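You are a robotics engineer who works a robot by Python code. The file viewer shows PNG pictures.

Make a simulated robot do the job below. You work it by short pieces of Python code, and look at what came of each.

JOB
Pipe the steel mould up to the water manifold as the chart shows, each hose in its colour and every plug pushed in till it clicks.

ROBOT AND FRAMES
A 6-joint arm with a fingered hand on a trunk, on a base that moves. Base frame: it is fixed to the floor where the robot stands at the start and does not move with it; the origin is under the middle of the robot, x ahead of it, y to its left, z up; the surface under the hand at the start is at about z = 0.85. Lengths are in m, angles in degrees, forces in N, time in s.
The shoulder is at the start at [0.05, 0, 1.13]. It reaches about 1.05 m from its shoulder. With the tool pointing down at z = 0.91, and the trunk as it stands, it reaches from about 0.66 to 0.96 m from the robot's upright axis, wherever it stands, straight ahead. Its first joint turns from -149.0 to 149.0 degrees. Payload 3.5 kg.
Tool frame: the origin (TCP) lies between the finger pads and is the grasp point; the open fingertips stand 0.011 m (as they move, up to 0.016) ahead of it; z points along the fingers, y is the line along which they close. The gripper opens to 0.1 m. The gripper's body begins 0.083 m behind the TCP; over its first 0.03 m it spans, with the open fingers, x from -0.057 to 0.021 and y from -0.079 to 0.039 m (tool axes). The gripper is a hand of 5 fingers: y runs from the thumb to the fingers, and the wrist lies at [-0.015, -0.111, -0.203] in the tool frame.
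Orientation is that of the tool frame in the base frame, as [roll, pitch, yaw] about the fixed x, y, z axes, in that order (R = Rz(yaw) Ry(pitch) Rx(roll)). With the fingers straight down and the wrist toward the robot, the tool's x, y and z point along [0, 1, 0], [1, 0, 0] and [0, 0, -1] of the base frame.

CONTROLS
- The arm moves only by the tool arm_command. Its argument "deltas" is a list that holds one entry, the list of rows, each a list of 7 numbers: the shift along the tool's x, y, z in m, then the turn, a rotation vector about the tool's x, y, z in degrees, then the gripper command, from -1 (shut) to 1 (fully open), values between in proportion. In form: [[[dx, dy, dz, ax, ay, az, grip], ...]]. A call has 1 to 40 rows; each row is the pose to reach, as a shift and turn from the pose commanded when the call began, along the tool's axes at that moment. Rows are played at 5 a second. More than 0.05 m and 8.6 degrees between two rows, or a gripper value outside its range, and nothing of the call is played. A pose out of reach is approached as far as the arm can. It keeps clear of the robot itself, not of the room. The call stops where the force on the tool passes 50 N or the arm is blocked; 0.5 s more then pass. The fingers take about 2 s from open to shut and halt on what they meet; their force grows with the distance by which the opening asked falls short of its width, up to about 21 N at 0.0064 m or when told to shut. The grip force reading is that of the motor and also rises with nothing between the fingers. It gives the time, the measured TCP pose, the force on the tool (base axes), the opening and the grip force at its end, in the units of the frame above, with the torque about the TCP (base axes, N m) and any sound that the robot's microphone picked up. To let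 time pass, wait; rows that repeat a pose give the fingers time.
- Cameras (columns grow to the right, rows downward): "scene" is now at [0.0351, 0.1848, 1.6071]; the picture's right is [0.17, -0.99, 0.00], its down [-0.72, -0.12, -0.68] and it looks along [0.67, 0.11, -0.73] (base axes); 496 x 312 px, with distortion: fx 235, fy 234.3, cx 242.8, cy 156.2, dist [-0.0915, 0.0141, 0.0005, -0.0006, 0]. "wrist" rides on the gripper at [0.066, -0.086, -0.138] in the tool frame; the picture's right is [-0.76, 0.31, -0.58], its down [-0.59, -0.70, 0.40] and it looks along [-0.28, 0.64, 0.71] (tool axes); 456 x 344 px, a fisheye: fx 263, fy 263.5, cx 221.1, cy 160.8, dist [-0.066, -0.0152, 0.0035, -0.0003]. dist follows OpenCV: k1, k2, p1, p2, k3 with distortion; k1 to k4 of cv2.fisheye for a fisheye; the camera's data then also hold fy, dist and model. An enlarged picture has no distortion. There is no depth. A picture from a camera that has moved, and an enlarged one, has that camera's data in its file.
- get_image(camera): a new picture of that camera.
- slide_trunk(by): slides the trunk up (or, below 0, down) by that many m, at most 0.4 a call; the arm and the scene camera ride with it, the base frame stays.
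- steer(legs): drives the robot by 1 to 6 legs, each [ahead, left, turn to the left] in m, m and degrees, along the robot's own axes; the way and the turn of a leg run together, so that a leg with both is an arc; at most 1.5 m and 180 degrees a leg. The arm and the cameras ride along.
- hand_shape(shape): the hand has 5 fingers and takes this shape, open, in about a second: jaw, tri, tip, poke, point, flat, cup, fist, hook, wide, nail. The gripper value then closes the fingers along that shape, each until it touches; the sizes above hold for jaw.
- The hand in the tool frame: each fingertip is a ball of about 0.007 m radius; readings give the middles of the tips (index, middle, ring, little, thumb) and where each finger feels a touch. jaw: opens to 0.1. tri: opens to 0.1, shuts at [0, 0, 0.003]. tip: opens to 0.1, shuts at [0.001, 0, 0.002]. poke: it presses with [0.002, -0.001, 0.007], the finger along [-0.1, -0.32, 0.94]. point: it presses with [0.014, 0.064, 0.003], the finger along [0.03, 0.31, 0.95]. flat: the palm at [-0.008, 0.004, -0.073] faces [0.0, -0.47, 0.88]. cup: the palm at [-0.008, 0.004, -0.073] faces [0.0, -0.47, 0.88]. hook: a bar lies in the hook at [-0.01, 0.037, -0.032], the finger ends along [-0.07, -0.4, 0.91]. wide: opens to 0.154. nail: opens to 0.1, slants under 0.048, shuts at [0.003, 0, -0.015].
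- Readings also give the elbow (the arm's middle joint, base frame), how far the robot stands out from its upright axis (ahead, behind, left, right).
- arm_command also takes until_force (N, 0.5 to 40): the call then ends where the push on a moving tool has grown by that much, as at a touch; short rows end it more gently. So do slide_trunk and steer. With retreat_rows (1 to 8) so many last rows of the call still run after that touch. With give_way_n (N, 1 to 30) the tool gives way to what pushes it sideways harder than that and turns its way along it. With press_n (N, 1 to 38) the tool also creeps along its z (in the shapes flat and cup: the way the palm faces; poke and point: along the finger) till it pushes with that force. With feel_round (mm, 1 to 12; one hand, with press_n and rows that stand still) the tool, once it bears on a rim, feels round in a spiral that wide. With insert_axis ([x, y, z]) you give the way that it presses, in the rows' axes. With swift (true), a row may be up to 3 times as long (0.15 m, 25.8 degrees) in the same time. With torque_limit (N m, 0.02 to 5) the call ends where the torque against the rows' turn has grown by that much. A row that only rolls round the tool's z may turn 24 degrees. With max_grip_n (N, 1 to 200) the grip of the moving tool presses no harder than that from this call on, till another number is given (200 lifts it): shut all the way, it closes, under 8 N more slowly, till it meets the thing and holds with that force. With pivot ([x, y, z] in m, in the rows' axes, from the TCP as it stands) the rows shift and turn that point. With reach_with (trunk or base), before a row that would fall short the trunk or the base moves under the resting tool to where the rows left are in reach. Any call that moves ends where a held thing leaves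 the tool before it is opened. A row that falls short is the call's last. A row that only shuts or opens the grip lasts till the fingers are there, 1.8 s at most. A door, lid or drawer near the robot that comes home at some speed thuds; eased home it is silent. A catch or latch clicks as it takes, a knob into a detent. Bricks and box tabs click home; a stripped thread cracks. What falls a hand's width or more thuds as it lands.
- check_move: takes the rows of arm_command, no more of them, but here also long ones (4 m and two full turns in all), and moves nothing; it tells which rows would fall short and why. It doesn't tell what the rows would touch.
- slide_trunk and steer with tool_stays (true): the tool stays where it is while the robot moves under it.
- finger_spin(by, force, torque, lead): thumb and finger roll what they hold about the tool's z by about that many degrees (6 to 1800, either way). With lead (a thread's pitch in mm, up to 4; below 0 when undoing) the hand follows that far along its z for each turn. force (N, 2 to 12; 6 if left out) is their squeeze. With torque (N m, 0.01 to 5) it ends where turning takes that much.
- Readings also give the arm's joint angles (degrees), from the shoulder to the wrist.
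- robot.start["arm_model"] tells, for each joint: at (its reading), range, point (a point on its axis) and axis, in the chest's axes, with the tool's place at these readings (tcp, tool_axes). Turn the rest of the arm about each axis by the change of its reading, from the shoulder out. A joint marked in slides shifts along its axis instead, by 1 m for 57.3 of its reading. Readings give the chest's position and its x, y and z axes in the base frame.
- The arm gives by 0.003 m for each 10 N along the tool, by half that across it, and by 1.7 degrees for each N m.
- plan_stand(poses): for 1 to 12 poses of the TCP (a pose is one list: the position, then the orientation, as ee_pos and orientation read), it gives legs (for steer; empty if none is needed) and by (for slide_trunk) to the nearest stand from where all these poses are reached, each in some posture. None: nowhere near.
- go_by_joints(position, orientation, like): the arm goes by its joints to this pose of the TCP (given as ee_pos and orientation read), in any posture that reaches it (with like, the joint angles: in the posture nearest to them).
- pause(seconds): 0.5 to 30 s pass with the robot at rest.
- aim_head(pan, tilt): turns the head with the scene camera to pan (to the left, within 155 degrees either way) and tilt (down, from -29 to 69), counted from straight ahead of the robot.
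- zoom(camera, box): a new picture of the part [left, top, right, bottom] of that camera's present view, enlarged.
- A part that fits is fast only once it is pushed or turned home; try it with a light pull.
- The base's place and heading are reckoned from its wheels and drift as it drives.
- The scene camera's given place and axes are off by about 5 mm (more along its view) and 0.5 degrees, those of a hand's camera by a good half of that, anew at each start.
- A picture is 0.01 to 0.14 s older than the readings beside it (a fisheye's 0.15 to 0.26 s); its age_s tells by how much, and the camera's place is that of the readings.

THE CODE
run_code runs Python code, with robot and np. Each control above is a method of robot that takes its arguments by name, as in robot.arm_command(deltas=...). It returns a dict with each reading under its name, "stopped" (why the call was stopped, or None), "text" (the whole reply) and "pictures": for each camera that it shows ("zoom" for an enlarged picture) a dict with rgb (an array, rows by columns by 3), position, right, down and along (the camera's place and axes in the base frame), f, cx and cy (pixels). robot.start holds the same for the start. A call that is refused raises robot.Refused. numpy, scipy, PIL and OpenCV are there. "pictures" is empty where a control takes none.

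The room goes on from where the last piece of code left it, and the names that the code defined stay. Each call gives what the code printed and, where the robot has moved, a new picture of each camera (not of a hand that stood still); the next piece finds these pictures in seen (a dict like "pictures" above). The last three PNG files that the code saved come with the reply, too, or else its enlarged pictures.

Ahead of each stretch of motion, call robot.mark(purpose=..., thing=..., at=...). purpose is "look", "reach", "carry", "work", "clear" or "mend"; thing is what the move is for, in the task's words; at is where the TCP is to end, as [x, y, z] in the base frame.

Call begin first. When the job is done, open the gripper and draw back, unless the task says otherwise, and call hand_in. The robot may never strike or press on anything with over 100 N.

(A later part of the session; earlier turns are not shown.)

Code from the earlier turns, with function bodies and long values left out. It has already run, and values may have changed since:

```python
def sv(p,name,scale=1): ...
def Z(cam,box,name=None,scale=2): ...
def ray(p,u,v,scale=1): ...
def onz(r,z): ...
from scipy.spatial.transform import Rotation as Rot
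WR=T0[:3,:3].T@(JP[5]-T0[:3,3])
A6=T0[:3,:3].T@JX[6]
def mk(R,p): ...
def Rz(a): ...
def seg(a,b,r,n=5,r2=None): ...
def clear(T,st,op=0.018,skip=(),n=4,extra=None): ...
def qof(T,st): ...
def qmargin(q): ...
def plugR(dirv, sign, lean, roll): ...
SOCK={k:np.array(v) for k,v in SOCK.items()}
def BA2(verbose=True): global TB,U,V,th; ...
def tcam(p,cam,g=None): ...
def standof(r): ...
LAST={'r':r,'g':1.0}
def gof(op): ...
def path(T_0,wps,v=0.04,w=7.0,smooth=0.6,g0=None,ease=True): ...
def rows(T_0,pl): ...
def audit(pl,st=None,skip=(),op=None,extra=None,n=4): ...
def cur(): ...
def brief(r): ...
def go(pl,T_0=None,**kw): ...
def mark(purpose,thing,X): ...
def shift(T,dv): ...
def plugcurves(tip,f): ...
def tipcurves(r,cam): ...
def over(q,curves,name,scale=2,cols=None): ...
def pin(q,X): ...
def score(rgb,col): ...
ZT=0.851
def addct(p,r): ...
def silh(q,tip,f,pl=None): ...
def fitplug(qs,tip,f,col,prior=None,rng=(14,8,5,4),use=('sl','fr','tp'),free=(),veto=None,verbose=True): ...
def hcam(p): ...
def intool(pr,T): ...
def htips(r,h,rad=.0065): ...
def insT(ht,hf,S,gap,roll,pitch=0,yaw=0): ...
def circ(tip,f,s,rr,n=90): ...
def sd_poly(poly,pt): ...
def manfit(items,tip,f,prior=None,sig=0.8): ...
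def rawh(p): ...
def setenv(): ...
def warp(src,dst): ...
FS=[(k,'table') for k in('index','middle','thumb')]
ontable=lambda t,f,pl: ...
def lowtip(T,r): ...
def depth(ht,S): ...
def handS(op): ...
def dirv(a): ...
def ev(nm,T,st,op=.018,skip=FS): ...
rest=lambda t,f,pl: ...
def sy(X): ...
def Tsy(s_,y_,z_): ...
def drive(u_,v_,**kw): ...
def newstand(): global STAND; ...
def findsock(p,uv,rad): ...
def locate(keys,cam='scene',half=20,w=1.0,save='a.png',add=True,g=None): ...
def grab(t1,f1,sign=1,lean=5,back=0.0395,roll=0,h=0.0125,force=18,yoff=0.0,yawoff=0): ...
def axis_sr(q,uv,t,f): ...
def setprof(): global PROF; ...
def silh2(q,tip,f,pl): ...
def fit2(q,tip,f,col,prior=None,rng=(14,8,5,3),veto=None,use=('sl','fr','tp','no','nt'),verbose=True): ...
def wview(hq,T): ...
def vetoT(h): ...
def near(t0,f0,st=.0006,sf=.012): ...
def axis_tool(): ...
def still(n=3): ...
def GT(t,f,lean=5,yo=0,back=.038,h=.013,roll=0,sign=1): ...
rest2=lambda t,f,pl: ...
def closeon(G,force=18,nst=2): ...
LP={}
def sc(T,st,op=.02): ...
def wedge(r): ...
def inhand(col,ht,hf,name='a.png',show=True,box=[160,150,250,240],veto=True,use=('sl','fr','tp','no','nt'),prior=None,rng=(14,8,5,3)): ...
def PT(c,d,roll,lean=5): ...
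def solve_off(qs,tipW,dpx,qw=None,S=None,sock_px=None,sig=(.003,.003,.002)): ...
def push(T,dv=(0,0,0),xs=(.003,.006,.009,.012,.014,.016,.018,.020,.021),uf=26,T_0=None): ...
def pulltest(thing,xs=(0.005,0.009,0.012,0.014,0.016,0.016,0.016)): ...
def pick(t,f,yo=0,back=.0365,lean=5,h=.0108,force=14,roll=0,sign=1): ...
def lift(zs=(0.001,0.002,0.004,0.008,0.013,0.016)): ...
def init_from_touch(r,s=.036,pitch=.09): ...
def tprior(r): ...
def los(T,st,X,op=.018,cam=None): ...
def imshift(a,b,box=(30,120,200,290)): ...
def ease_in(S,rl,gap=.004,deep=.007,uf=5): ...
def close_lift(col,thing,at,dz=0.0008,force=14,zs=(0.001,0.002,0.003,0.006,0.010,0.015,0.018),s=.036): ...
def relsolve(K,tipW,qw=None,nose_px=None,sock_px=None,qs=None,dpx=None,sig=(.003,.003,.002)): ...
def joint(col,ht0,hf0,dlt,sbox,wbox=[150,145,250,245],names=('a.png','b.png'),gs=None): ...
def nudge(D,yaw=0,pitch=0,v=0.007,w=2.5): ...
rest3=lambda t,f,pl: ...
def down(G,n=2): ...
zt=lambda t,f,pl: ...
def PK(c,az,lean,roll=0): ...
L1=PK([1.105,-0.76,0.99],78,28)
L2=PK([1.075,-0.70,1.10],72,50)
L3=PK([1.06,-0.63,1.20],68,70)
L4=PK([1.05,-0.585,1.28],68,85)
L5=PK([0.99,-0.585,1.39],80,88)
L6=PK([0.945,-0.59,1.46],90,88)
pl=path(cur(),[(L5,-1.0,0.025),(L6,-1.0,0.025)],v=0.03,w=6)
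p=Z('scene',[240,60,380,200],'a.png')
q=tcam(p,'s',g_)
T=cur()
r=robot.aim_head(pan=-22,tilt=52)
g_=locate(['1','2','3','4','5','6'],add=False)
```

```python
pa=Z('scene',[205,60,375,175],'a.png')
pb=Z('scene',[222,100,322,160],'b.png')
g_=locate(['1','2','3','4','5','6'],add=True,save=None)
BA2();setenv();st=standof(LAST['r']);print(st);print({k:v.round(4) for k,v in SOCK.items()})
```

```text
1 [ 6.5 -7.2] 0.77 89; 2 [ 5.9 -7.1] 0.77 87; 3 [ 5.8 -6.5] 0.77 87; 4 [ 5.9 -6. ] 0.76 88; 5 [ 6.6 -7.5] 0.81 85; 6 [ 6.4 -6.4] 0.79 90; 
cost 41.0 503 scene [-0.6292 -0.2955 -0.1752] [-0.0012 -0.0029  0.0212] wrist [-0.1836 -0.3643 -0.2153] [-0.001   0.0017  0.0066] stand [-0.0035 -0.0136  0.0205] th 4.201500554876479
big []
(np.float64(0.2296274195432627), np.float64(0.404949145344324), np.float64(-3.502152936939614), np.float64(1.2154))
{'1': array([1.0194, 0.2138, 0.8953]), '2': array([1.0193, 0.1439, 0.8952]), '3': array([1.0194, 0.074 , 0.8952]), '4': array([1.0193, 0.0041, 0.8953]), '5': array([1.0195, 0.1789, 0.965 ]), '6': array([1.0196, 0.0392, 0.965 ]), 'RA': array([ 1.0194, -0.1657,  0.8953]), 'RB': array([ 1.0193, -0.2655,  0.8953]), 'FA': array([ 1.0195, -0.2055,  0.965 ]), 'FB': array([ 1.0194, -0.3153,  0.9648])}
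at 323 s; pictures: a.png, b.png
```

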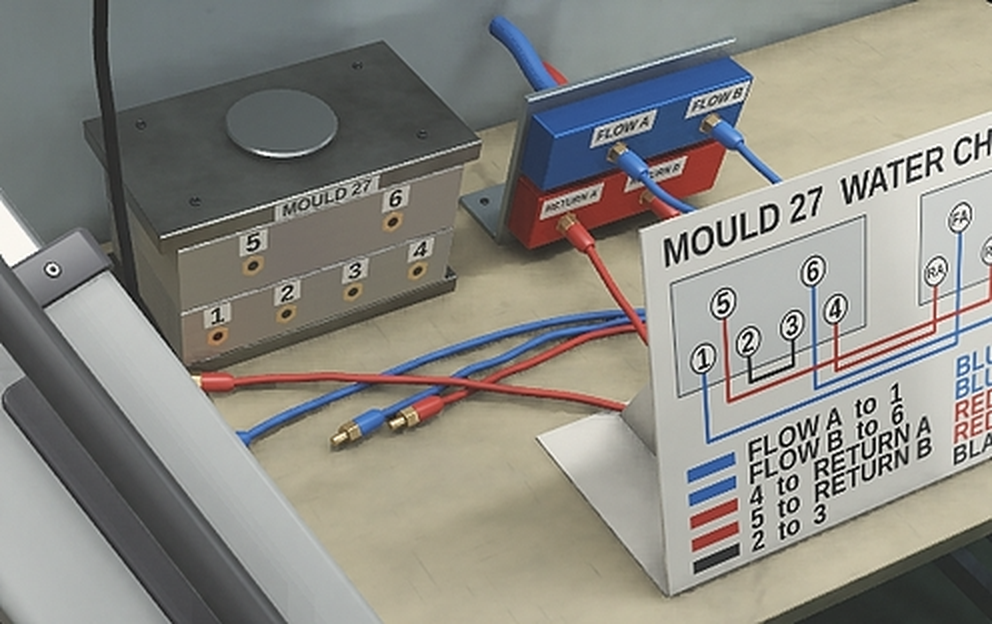

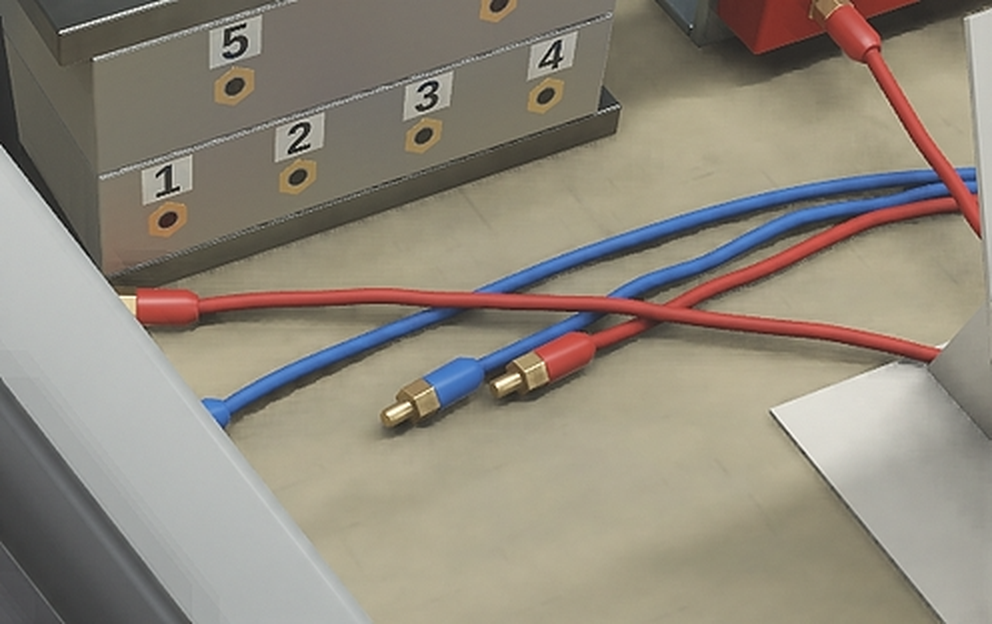

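```python
def PK2(c,az,lean,roll): return mk(plugR(dirv(az+180),-1,lean,0)@Rot.from_rotvec([np.radians(roll),0,0]).as_matrix(),c)
E=np.array([0.69,0.465,ZT+.004]);az=97;dl_=dirv(az+180)
def arc(th,R_): return E+dl_*R_*np.cos(np.radians(th))+np.array([0,0,R_*np.sin(np.radians(th))])
M0=PK2([0.715,0.47,1.34],az,89,48);M1=PK2(arc(88,0.42),az,89,55);M2=PK2(arc(75,0.402),az,82,55);M3=PK2(arc(58,0.393),az,70,55);M4=PK2(arc(40,0.393),az,55,50);M5=PK2(arc(20,0.402),az,33,32);M6=PK2(arc(7,0.408),az,18,12)
M7=PK2(np.r_[arc(0,0.409)[:2],ZT+0.0165],az,10,3)
for T_ in (M0,M1,M2,M3,M4,M5,M6,M7): print(T_[:3,3].round(3),qof(T_,st).round(0),clear(T_,st,n=1,skip=FS))
plL1=path(cur(),[(M0,-1.0,0.022),(M1,-1.0,0.016),(M2,-1.0,0.02),(M3,-1.0)],v=0.028,w=6);audit(plL1,skip=FS,n=2)
plL2=path(M3,[(M4,-1.0),(M5,-1.0),(M6,-1.0),(M7,-1.0,0.012)],v=0.028,w=6);audit(plL2,skip=FS,n=3)
```

```text
[0.715 0.47  1.34 ] [ -35.  104.    0.    6.  -99. -124.  -17.] [(0.2946, 'cam', 'leftstuff')]
[0.692 0.45  1.275] [ -32.   98.    0.    5.  -95. -129.  -10.] [(0.2292, 'cam', 'leftstuff')]
[0.703 0.362 1.243] [ -23.   98.    0.    3.  -86. -121.   -7.] [(0.2183, 'cam', 'leftstuff')]
[0.715 0.258 1.188] [ -10.   96.    0.    2.  -72. -110.   -7.] [(0.2253, 'cam', 'leftstuff')]
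[0.727 0.166 1.108] [  3.  93.   0.   2. -56. -94. -10.] [(0.1546, 'middle', 'chart')]
[0.736 0.09  0.992] [ 20.  88.   0.   1. -27. -67. -26.] [(0.08, 'little', 'chart')]
[0.739 0.063 0.905] [ 34.  79.   0.   1.   7. -49. -51.] [(0.0511, 'palm', 'chart')]
[0.74  0.059 0.867] [ 39.  74.   0.   2.  27. -47. -67.] [(0.0253, 'palm', 'chart')]
25 rows; clear [(0.2158, 20, ('cam', 'leftstuff')), (0.255, 22, ('boom', 'leftstuff'))]
 qmin [ -35.   96.    0.    2.  -98. -129.  -29.] qmax [-10. 119.   0.   6. -72. -77.  -6.] maxstep [3. 2. 0. 0. 3. 5. 2.]
19 rows; clear [(0.0253, 18, ('palm', 'chart')), (0.0337, 18, ('fore', 'chart')), (0.047, 18, ('ring', 'table'))]
 qmin [  -9.   74.    0.    0.  -71. -109.  -67.] qmax [ 39.  96.   0.   2.  27. -47.  -7.] maxstep [4. 2. 0. 0. 9. 5. 7.]
at 323 s; pictures: none, as the robot has not moved
```

```python
E=np.array([0.715,0.465,ZT+.004]);az=94;dl_=dirv(az+180)
def bestroll(c,az,lean,rr=range(0,70,2)):
    m,ro=max((min(qmargin(qof(PK2(c,az,lean,ro),st)),14)-0.01*ro,ro) for ro in rr);return PK2(c,az,lean,ro),ro,round(m,1)
Ms=[]
for c,ln in (([0.74,0.465,1.34],86),(arc(88,0.42),86),(arc(75,0.402),80),(arc(58,0.393),68),(arc(40,0.393),54),(arc(20,0.402),33),(arc(7,0.408),18)):
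    T_,ro,m=bestroll(c,az,ln);Ms.append(T_);print(T_[:3,3].round(3),ro,m,qof(T_,st).round(0))
M7=PK2(np.r_[arc(0,0.409)[:2],ZT+0.0165],az,10,3)
plL1=path(cur(),[(Ms[0],-1.0,0.022),(Ms[1],-1.0,0.016),(Ms[2],-1.0,0.02),(Ms[3],-1.0)],v=0.028,w=6);audit(plL1,skip=FS,n=2)
plL2=path(Ms[3],[(Ms[4],-1.0),(Ms[5],-1.0),(Ms[6],-1.0),(M7,-1.0,0.012)],v=0.028,w=6);audit(plL2,skip=FS,n=3)
```

```text
[0.74  0.465 1.34 ] 18 10.3 [ -39.  107.    0.    2.  -90. -103.  -16.]
[0.716 0.45  1.275] 26 5.2 [ -38.  100.    0.    1.  -89. -110.   -9.]
[0.722 0.361 1.243] 36 5.0 [ -26.   99.    0.    1.  -83. -108.   -7.]
[0.73  0.257 1.188] 46 8.8 [ -10.   98.    0.    2.  -69. -104.   -6.]
[0.736 0.165 1.108] 50 13.5 [  4.  93.   0.   3. -55. -96.  -9.]
[0.741 0.088 0.992] 38 13.6 [ 19.  87.   0.   3. -31. -75. -21.]
[0.743 0.061 0.905] 24 13.8 [ 29.  81.   0.   3.  -7. -60. -37.]
24 rows; clear [(0.2235, 19, ('cam', 'leftstuff')), (0.2561, 23, ('middle', 'chart'))]
 qmin [ -39.   98.    0.    1.  -90. -109.  -29.] qmax [-10. 119.   0.   4. -69. -77.  -6.] maxstep [4. 2. 0. 0. 3. 3. 2.]
19 rows; clear [(0.0253, 18, ('palm', 'chart')), (0.0335, 18, ('fore', 'chart')), (0.047, 18, ('ring', 'table'))]
 qmin [  -9.   74.    0.    2.  -69. -104.  -63.] qmax [ 39.  98.   0.   3.  25. -46.  -6.] maxstep [3. 2. 0. 0. 9. 5. 7.]
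at 323 s; pictures: none, as the robot has not moved
```

```python
print(robot.check_move(deltas=[rows(cur(),plL1)])['text'][:120])
r=go(plL1);wedge(r)
pa=Z('scene',[150,110,330,230],'a.png')
```

```text
every row is in reach
fingertips at the last pose, as now bent (base frame): [[0.726, 0.303, 1.177], [0.726, 0.296, 1.19
tcp [0.731  0.2582 1.1893] F [-0.  -0.1 -0.3] {'stopped': None, 'clock': 328.8, 'torque': [-0.02, 0.0, 0.01], 'opening': 0.0118, 'gripper_force': 16.0, 'touch': [[0.0073, 0.0066, 0.0025], [-0.0078, 0.0064, 0.0032], None, None, [-0.001, -0.011, 0.0037]], "joints allow a turn about the tool's z of": [50.0, -40.0]} q [-10.3, 97.8, 0.0, 1.9, -69.6, -104.2, -6.3] chestz 1.2154
  tips [[0.0072, 0.0106, 0.0025], [-0.0084, 0.0118, 0.0026], [-0.0015, -0.0159, 0.0024]]
  touch-tip mm [[0.1, -4.0, 0.0], [0.6, -5.4, 0.6], [0.5, 4.9, 1.3]]
at 329 s; pictures: scene, wrist, a.png
```

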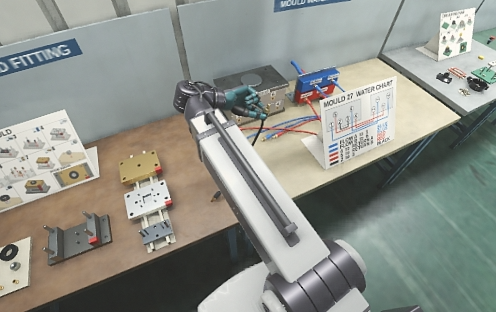

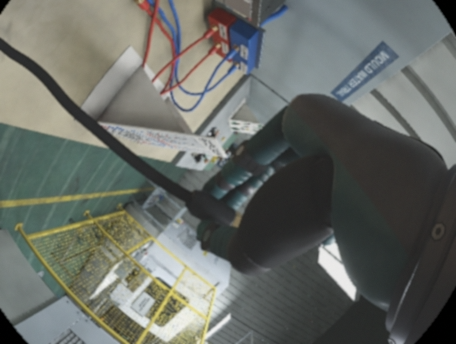

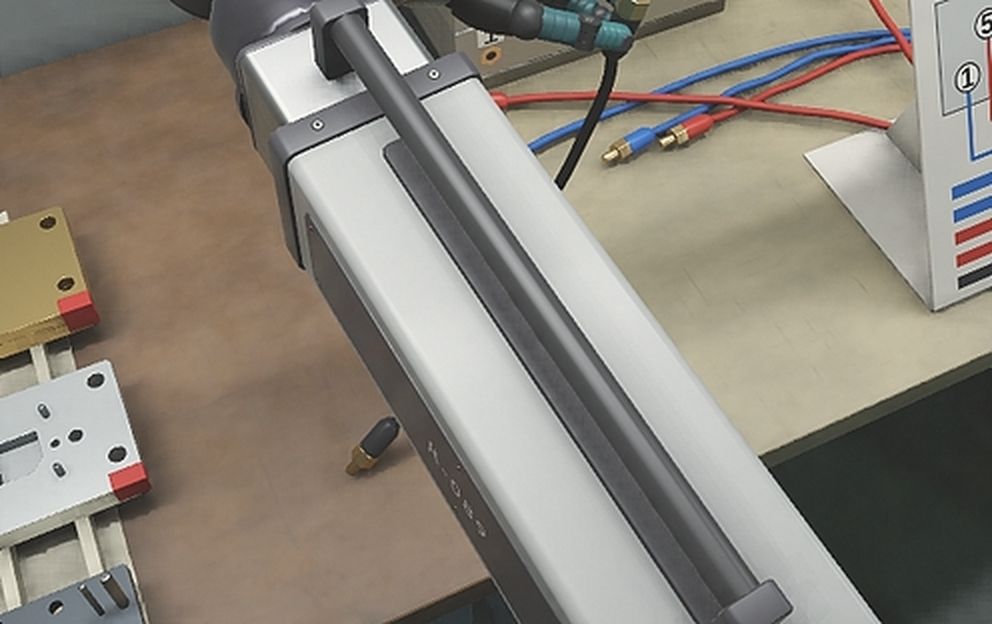

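```python
plL2=path(cur(),[(Ms[4],-1.0),(Ms[5],-1.0),(Ms[6],-1.0),(M7,-1.0,0.012)],v=0.028,w=6)
r=go(plL2);wedge(r)
pa=Z('scene',[170,100,330,220],'a.png')
pb=Z('scene',[215,115,285,160],'b.png');qb=tcam(pb,'s',g_)
```

```text
tcp [0.7416 0.0561 0.8657] F [-0.8 -0.2  0.9] {'stopped': None, 'clock': 333.4, 'torque': [0.05, 0.02, 0.02], 'opening': 0.0121, 'gripper_force': 16.8, 'touch': [[0.0066, 0.0075, 0.0032], [-0.0094, 0.0077, 0.003], None, None, [-0.0009, -0.0105, 0.0035]], "joints allow a turn about the tool's z of": [20.0, -130.0]} q [39.0, 74.0, 0.0, 1.7, 25.0, -46.2, -62.2] chestz 1.2159
  tips [[0.0072, 0.012, 0.0032], [-0.0093, 0.0122, 0.0031], [-0.0015, -0.0147, 0.0024]]
  touch-tip mm [[-0.6, -4.5, 0.0], [-0.1, -4.5, -0.1], [0.6, 4.2, 1.1]]
at 333 s; pictures: scene, wrist, a.png, b.png
```

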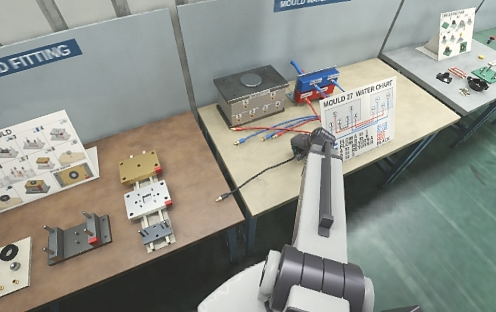

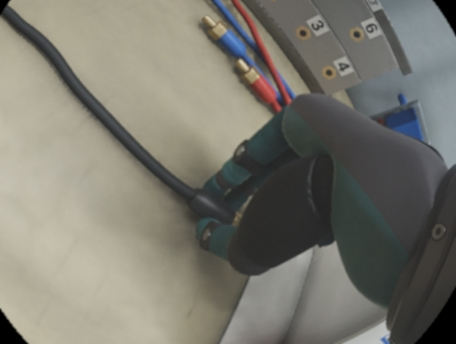

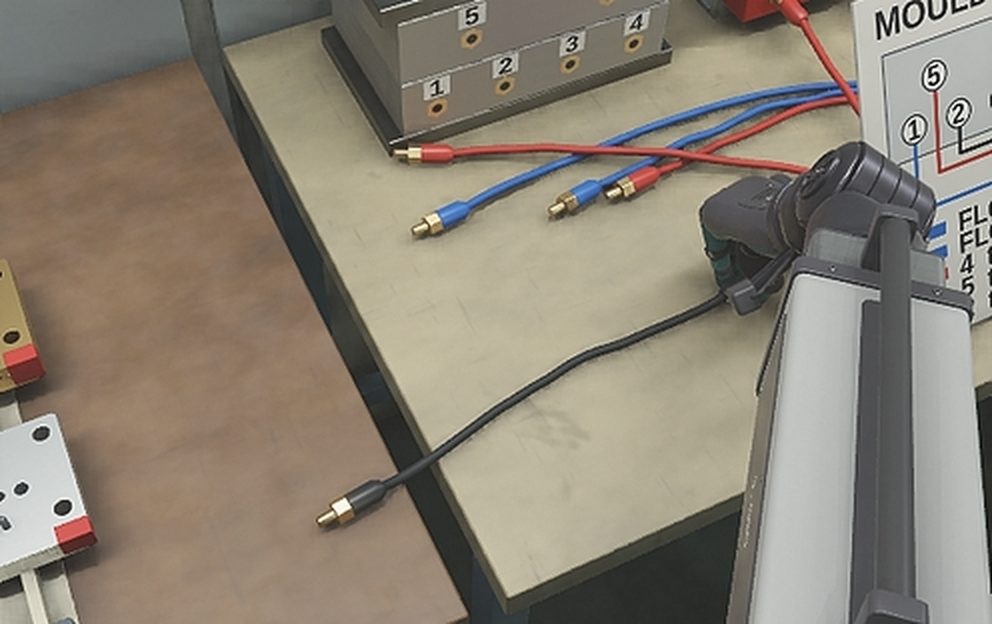

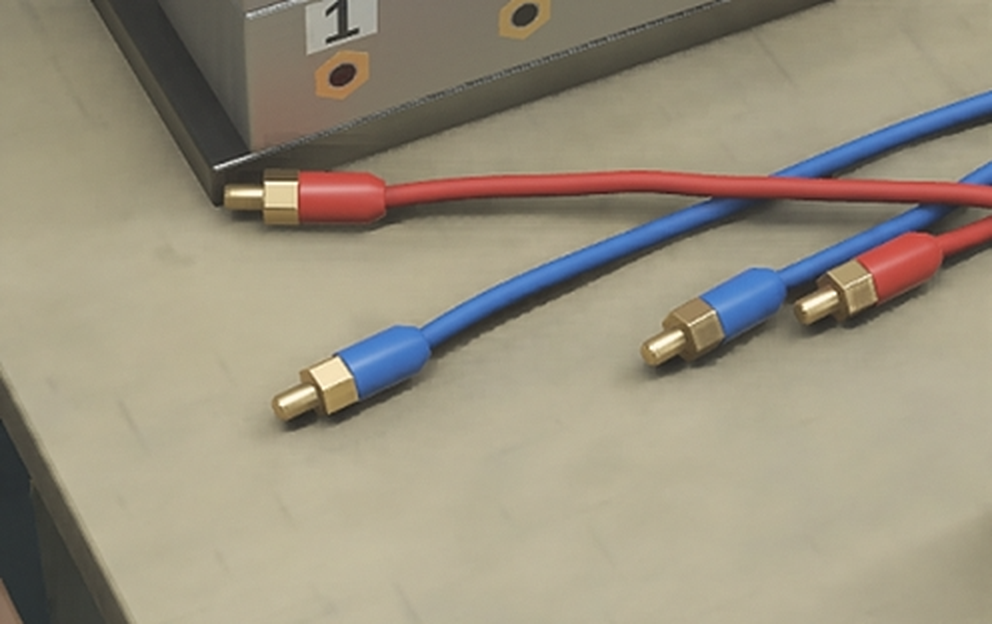

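```python
for nm,col,a_,b_ in (('R2l','red',(225,197),(386,196)),('B2l','blue',(275,410),(428,340)),('B1l','blue',(645,355),(782,285)),('R1l','red',(798,313),(940,250))):
    a=onz(ray(qb,*a_,2),ZT+.0092);b=onz(ray(qb,*b_,2),ZT+.0092);f0=(a-b)/np.linalg.norm(a-b)
    LP[nm]=fit2(qb,a,f0,col,prior=rest3,rng=(8,5,3),use=('sl','fr','tp'),verbose=False);t_,f_=LP[nm];print(nm,t_.round(4),(t_-f_*.036).round(4),round(np.degrees(np.arctan2(f_[1],f_[0])),1))
print('R2 hose',[onz(ray(qb,*p_,2),ZT+z_).round(3) for p_,z_ in (((450,190),.008),((520,186),.008),((600,182),.008),((655,181),.008),((760,188),.0105),((950,196),.0105))])
print('B2 hose',[onz(ray(qb,*p_,2),ZT+.0035).round(3) for p_ in ((480,305),(560,268),(640,238),(760,192),(880,140),(990,100))])
print('B1 hose',[onz(ray(qb,*p_,2),ZT+.0035).round(3) for p_ in ((860,242),(930,212),(985,175))])
print('base plate corner',onz(ray(qb,214,200,2),ZT),onz(ray(qb,600,72,2),ZT))
```

```text
R2l [1.016  0.2597 0.86  ] [0.9993 0.2278 0.8605] 62.4
B2l [0.9194 0.283  0.86  ] [0.923  0.2472 0.8605] 95.7
B1l [0.8882 0.162  0.86  ] [0.8945 0.1265 0.8605] 100.0
R1l [0.8829 0.1065 0.86  ] [0.8872 0.0708 0.8605] 96.9
R2 hose [array([0.986, 0.188, 0.859]), array([0.977, 0.165, 0.859]), array([0.967, 0.139, 0.859]), array([0.959, 0.122, 0.859]), array([0.939, 0.091, 0.861]), array([0.907, 0.034, 0.861])]
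B2 hose [array([0.936, 0.201, 0.854]), array([0.94 , 0.168, 0.854]), array([0.941, 0.137, 0.854]), array([0.943, 0.089, 0.854]), array([0.947, 0.038, 0.854]), array([ 0.948, -0.008,  0.854])]
B1 hose [array([0.907, 0.069, 0.854]), array([0.909, 0.04 , 0.854]), array([0.916, 0.013, 0.854])]
base plate corner [1.0236 0.2619 0.851 ] [1.0231 0.1099 0.851 ]
at 333 s; pictures: none, as the robot has not moved
```

```python
def handS(op):
    y=op/2+0.007;S={};e=y-0.016
    yp=0.0335+0.75*e
    S['index']=seg([.009,y,.003],[.010,yp-.002,-.034],.008,5,.0095)+seg([.010,yp-.002,-.034],[.01,.023,-.075],.0095,4,.014)
    S['middle']=seg([-.009,y,.003],[-.009,yp+.002,-.033],.008,5,.0095)+seg([-.009,yp+.002,-.033],[-.01,.024,-.078],.0095,4,.014)
    S['ring']=seg([-.024,-.016,-.04],[-.028,.015,-.036],.0075,4,.0095)+seg([-.028,.015,-.036],[-.029,.023,-.078],.0095,4,.013)
    S['little']=seg([-.034,-.016,-.047],[-.043,.012,-.048],.0075,4,.009)+seg([-.043,.012,-.048],[-.046,.02,-.08],.009,4,.012)
    yt=0.036+0.55*e
    S['thumb']=seg([0,-y,.002],[0,-yt,-.044],.009,5,.013)+seg([0,-yt,-.044],[0,-.05,-.1],.015,4,.021)
    S['palm']=[[x,yy,z,.02] for x in(-.037,-.018,.001) for yy,z in((.012,-.095),(-.01,-.115),(-.035,-.125),(-.055,-.11))]
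    S['fore']=seg(WR+A6*0.1,WR+A6*0.04,.036,3,.044)
    cam=np.array([.066,-.086,-.138]);al=np.array([-.28,.64,.71])
    S['cam']=[list(cam-al*.012)+[.019]]+seg(cam-al*.02,WR+A6*.085,.011,5)
    S['wrist']=[list(WR)+[.06]]
    return {k:np.array(v) for k,v in S.items()}
GH=PT([0.9685,0.144,ZT+.0105],68,-4,lean=-1)
print(clear(GH,st,op=.018,n=4,skip=FS),qof(GH,st).round(0))
T=LAST['cmd'];g=gof(0.03);gh=gof(0.019)
W1=shift(T,[0.002,0.012,0.04]);HH=shift(GH,[-0.006,0,0.035])
plA=[(T,g)]+path(T,[(W1,g,0.02)],g0=g)
plB=path(W1,[(PT([0.86,0.11,0.93],80,-2,0),gh),(HH,gh,0.03)],v=0.04,g0=g)
audit(plA+plB,n=4,skip=FS)
```

```text
[(0.0125, 'index', 'mould'), (0.0159, 'middle', 'mould'), (0.027, 'palm', 'mould'), (0.0341, 'ring', 'mould')] [ 18.  75.   0.   9.  -2. -34.   2.]
15 rows; clear [(0.0182, 14, ('index', 'mould')), (0.0215, 14, ('middle', 'mould')), (0.0253, 0, ('palm', 'chart')), (0.033, 14, ('palm', 'mould'))]
 qmin [ 18.  74.   0.   1.  -2. -49. -62.] qmax [ 39.  80.   0.   8.  25. -37.   2.] maxstep [3. 1. 0. 1. 6. 2. 9.]
at 333 s; pictures: none, as the robot has not moved
```

```python
mark('clear','black hose, laid at the front',W1[:3,3])
r=go(plA,T_0=T)
mark('reach','red hose from RETURN B, to free its plug from the mould corner',GH[:3,3])
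r=go(path(cur(),[(PT([0.86,0.11,0.93],80,-2,0),gh),(HH,gh,0.03)],v=0.04))
p=Z('wrist',[90,100,300,310]);q=wview(hcam(p),cur())
H2=np.array([[0.986,0.188,0.86],[0.977,0.165,0.86],[0.967,0.139,0.86],[0.959,0.122,0.86],[0.939,0.091,0.8615]])
over(q,[H2]+plugcurves(*LP['R2l'])+plugcurves(*LP['B2l'])+tipcurves(r,q),'a.png')
```

```text
tcp [0.7433 0.069  0.9064] F [ 0.2 -0.4 -0.3] {'stopped': None, 'clock': 335.9, 'torque': [-0.02, 0.0, -0.01], 'opening': 0.0307, 'gripper_force': 0.1, "joints allow a turn about the tool's z of": [0.0, -140.0]} q [37.6, 78.2, 0.0, 0.7, 22.6, -49.5, -58.3] chestz 1.2159
  tips [[0.0081, 0.0208, 0.0039], [-0.0088, 0.0219, 0.0044], [0.0008, -0.0232, 0.0017]]
tcp [0.9617 0.1433 0.8947] F [-1.2  0.2  0.5] {'stopped': None, 'clock': 338.2, 'torque': [0.02, 0.01, 0.03], 'opening': 0.0168, 'gripper_force': 0.0, "joints allow a turn about the tool's z of": [150.0, -140.0]} q [18.0, 78.3, 0.0, 7.8, -2.0, -37.4, 1.4] chestz 1.2159
  tips [[0.0088, 0.0175, 0.0049], [-0.0085, 0.0173, 0.0037], [0.0005, -0.0176, 0.0029]]
at 338 s; pictures: scene, wrist, a.png
```

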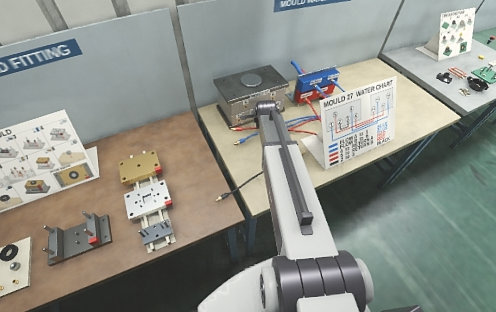

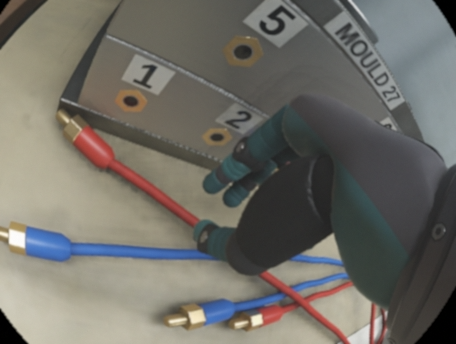

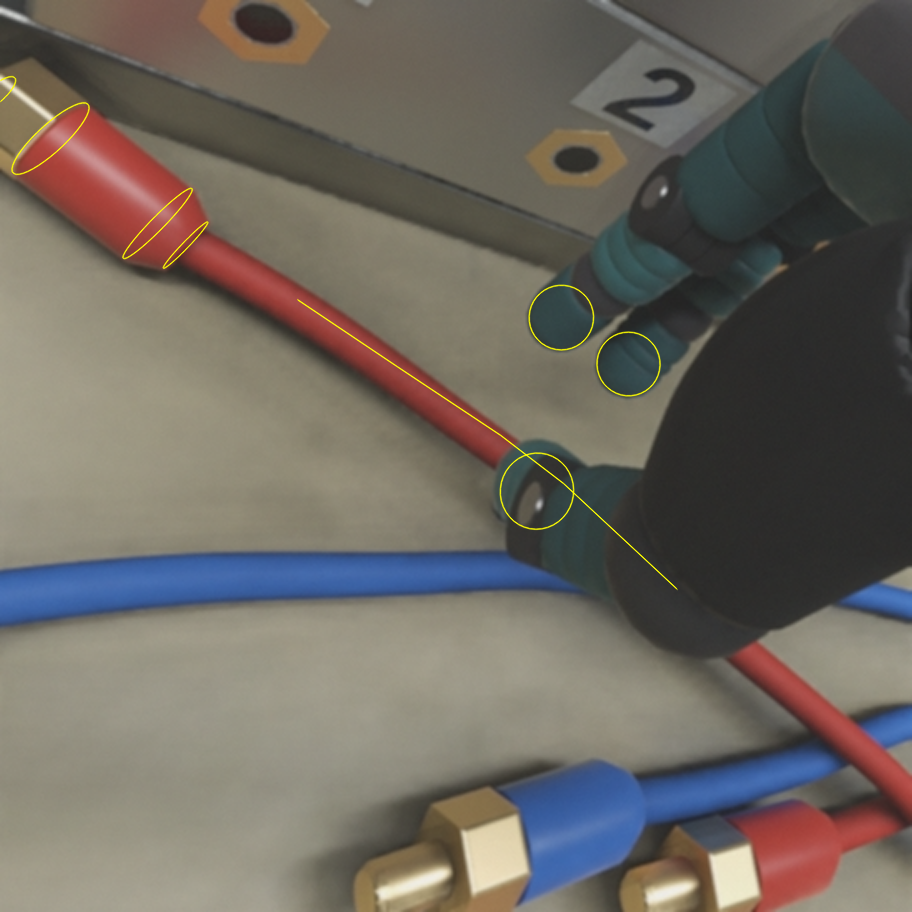

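```python
# hose points seen by the wrist, heights from the scene view's line
for p_ in ((300,304),(400,377),(495,448)):
    o_,d_=ray(q,*p_,2);print([onz((o_,d_),z_).round(4) for z_ in (0.856,0.860,0.864)])
print([onz(ray(qb,*p_,2),z_).round(4) for p_ in ((520,186),(600,182)) for z_ in (0.856,0.860,0.864)])
locate(['1','2','5'],cam='wrist',add=False,save=None)
GH=PT([0.9735,0.159,ZT+.0098],68,-3,lean=-1)
print(clear(GH,st,op=.02,n=3,skip=FS))
r=down(GH)
p=Z('wrist',[150,150,260,260],'a.png')
```

```text
[array([0.9872, 0.186 , 0.856 ]), array([0.9851, 0.1873, 0.86  ]), array([0.983 , 0.1886, 0.864 ])]
[array([0.9766, 0.1622, 0.856 ]), array([0.9748, 0.164 , 0.86  ]), array([0.9729, 0.1659, 0.864 ])]
[array([0.9654, 0.1378, 0.856 ]), array([0.9638, 0.1402, 0.86  ]), array([0.9623, 0.1427, 0.864 ])]
[array([0.9797, 0.164 , 0.856 ]), array([0.9762, 0.1658, 0.86  ]), array([0.9728, 0.1676, 0.864 ]), array([0.9695, 0.1377, 0.856 ]), array([0.9661, 0.1397, 0.86  ]), array([0.9627, 0.1417, 0.864 ])]
1 [  3.7 -10.4] 0.94 82; 2 [  6.2 -11.3] 0.74 87; 5 [  7.5 -14.9] 1.03 55; 
[(0.0062, 'index', 'mould'), (0.0096, 'middle', 'mould'), (0.0204, 'palm', 'mould')]
8 rows; clear [(0.0066, 4, ('index', 'mould')), (0.01, 4, ('middle', 'mould'))]
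 qmin [ 16.  76.   0.   8.  -4. -37.   2.] qmax [ 18.  78.   0.   9.  -2. -36.   4.] maxstep [1. 1. 0. 0. 1. 0. 1.]
tcp [0.9756 0.1605 0.8628] F [-0.3  0.1  5. ] {'stopped': None, 'clock': 339.9, 'mean force': [-0.64, -0.14, 5.67], 'torque': [0.03, 0.11, -0.02], 'opening': 0.0189, 'gripper_force': 0.1, 'touch': [None, None, None, None, [0.0027, -0.0192, 0.0118]], "joints allow a turn about the tool's z of": [130.0, -120.0]} q [16.1, 75.9, 0.0, 8.8, -3.9, -36.1, 4.5] chestz 1.2153
  tips [[0.0092, 0.016, 0.0046], [-0.0085, 0.0173, 0.0037], [0.0005, -0.0176, 0.0029]]
  touch-tip mm [None, None, [2.2, -1.6, 8.9]]
at 340 s; pictures: scene, wrist, a.png
```

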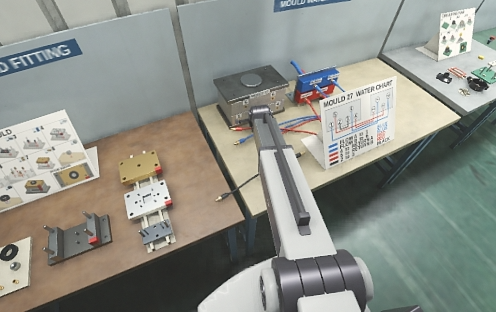

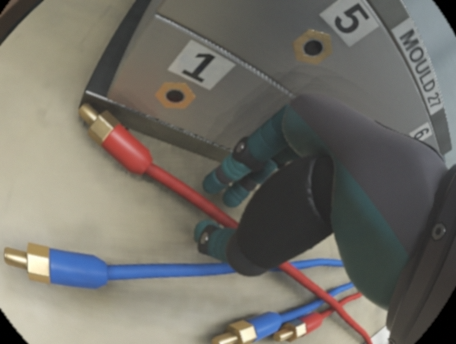

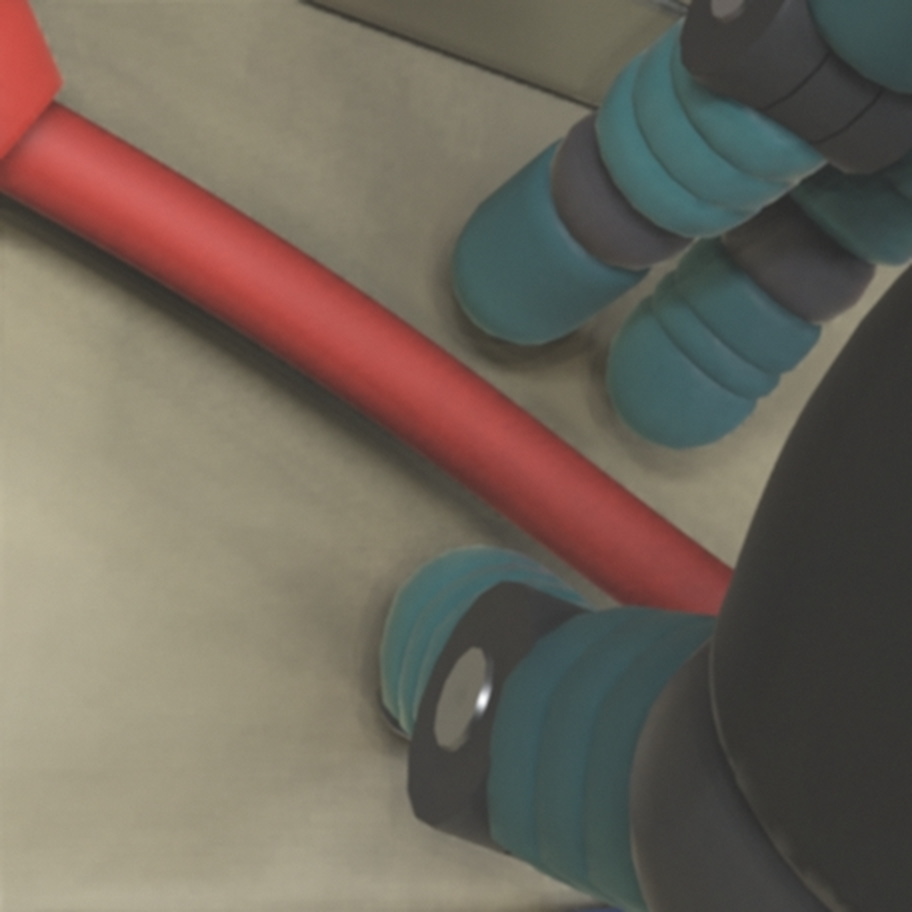

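```python
T=shift(LAST['cmd'],[0,0,0.0008])
r=go([(T,-1.0)]*4,T_0=LAST['cmd'],max_grip_n=8);wedge(r)
mark('carry','red hose from RETURN B, to the front of the other hoses',[0.80,0.19,0.865])
T=LAST['cmd']
r=go([(shift(T,d_),-1.0) for d_ in ([0,0,.001],[-.001,0,.003],[-.004,0,.008],[-.009,0,.016],[-.013,0,.024],[-.015,0,.028])],T_0=T);wedge(r)
p=Z('wrist',[70,90,270,290],'a.png')
```

```text
tcp [0.9752 0.1601 0.863 ] F [ 0.1 -0.4  5.8] {'stopped': None, 'clock': 341.8, 'mean force': [-0.45, 0.12, 5.91], 'torque': [0.01, 0.08, -0.03], 'opening': 0.0024, 'gripper_force': 0.0, 'touch': [None, None, None, None, [0.0032, -0.0148, 0.0125]], "joints allow a turn about the tool's z of": [130.0, -120.0]} q [16.0, 75.9, 0.0, 8.8, -4.0, -36.1, 4.5] chestz 1.2153
  tips [[0.0099, 0.0087, 0.003], [-0.0095, 0.0082, 0.005], [0.0001, -0.0128, 0.0044]]
  touch-tip mm [None, None, [3.1, -2.0, 8.1]]
tcp [0.9597 0.1613 0.8895] F [-0.2  0.7 -0.4] {'stopped': None, 'clock': 343.5, 'torque': [0.0, 0.0, -0.01], 'opening': 0.0063, 'gripper_force': 8.2, "joints allow a turn about the tool's z of": [150.0, -140.0]} q [16.6, 78.0, 0.0, 7.6, -3.3, -38.1, 3.5] chestz 1.2147
  tips [[0.0098, 0.0075, 0.002], [-0.0095, 0.0082, 0.005], [-0.0013, -0.0123, 0.0033]]
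  touch-tip mm [None, None, None]
at 344 s; pictures: scene, wrist, a.png
```

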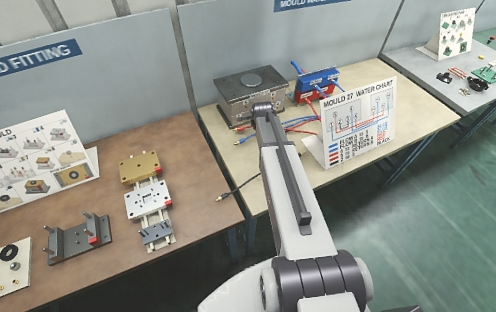

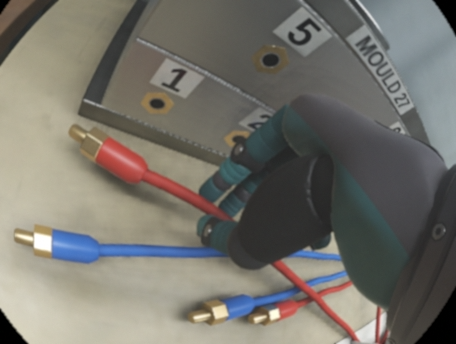

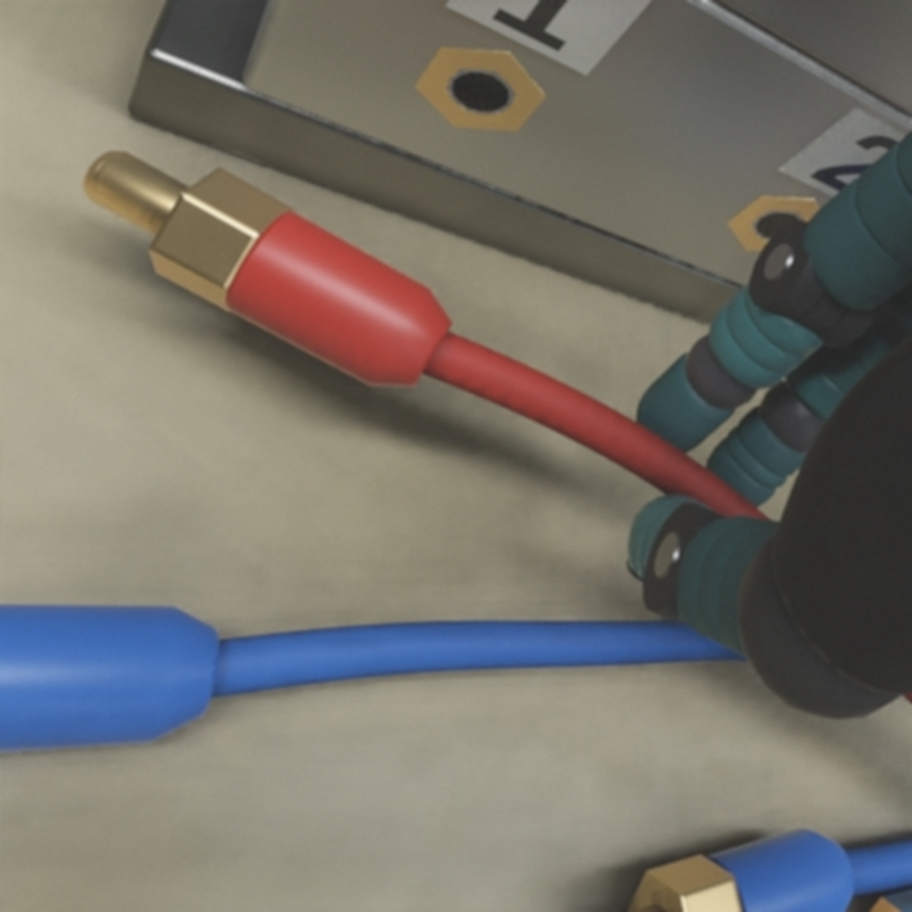

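```python
C1=PT([0.94,0.166,0.92],72,0,10);C2=PT([0.85,0.185,0.922],85,0,10);C3=PT([0.803,0.187,0.89],92,0,4);C4=PT([0.80,0.187,0.865],92,0,0)
pl=path(cur(),[(C1,-1.0,0.02),(C2,-1.0),(C3,-1.0),(C4,-1.0,0.012)],v=0.028,w=6);audit(pl,skip=FS,n=3)
r=go(pl);wedge(r)
pb=Z('scene',[205,115,305,185],'b.png');qb=tcam(pb,'s',g_)
```

```text
12 rows; clear [(0.0228, 0, ('index', 'mould')), (0.026, 0, ('middle', 'mould')), (0.0368, 0, ('palm', 'mould'))]
 qmin [ 17.  73.   0.   1.  -1. -51. -47.] qmax [ 27.  80.   0.   7.  29. -39.   2.] maxstep [2. 2. 0. 1. 8. 3. 7.]
tcp [0.7998 0.1846 0.8657] F [ 0.   0.8 -0.7] {'stopped': None, 'clock': 346.4, 'torque': [-0.02, 0.0, 0.01], 'opening': 0.0063, 'gripper_force': 8.3, "joints allow a turn about the tool's z of": [10.0, -140.0]} q [26.3, 72.7, 0.0, 0.8, 27.4, -43.5, -47.3] chestz 1.2147
  tips [[0.0098, 0.0075, 0.002], [-0.0095, 0.0082, 0.005], [-0.0005, -0.0133, 0.0029]]
  touch-tip mm [None, None, None]
at 346 s; pictures: scene, wrist, b.png
```

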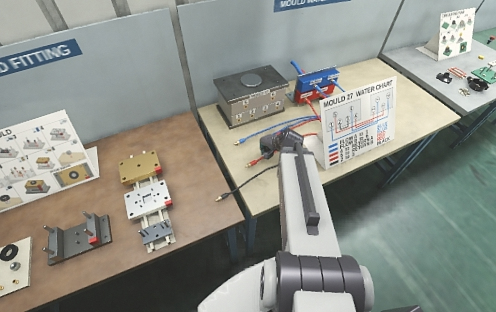

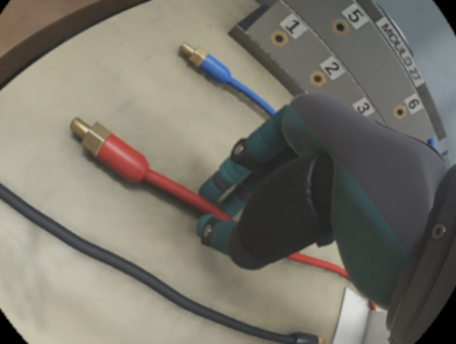

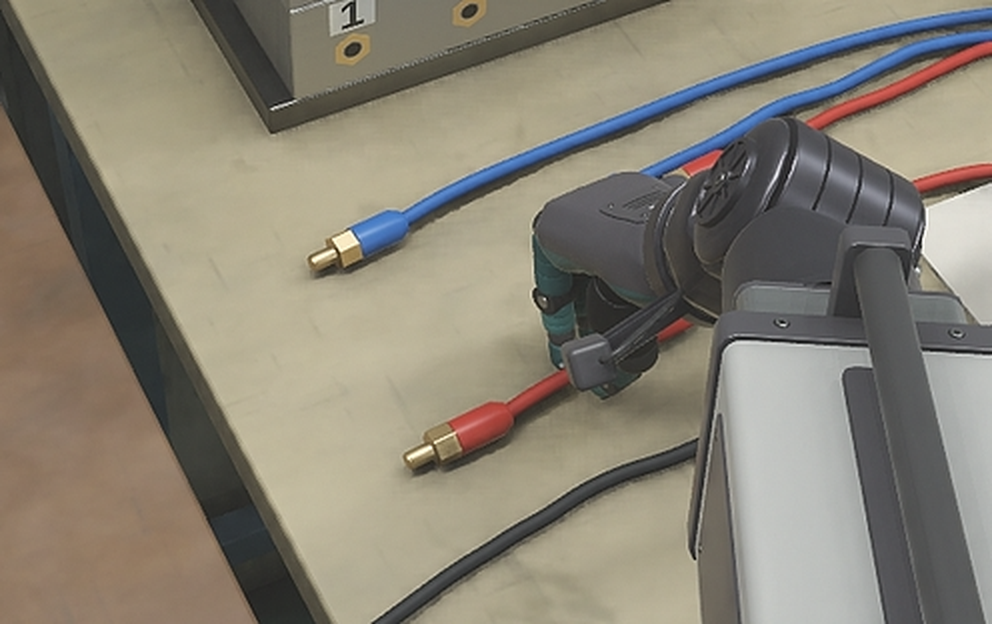

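```python
p=Z('scene',[100,20,400,250],'a.png');pw=robot.get_image(camera='wrist')['pictures']['wrist'];sv(pw,'b.png',2)
ps=robot.get_image(camera='scene')['pictures']['scene'];sv(ps,'c.png',2)
print(cur()); brief(LAST['r'])
```

```text
[[-0.0414  0.9991  0.0001  0.7998]
 [ 0.9991  0.0414 -0.0035  0.1846]
 [-0.0035 -0.     -1.      0.8657]
 [ 0.      0.      0.      1.    ]]
tcp [0.7998 0.1846 0.8657] F [ 0.   0.8 -0.7] {'stopped': None, 'clock': 346.4, 'torque': [-0.02, 0.0, 0.01], 'opening': 0.0063, 'gripper_force': 8.3, "joints allow a turn about the tool's z of": [10.0, -140.0]} q [26.3, 72.7, 0.0, 0.8, 27.4, -43.5, -47.3] chestz 1.2147
  tips [[0.0098, 0.0075, 0.002], [-0.0095, 0.0082, 0.005], [-0.0005, -0.0133, 0.0029]]
at 346 s; pictures: a.png, b.png, c.png
```

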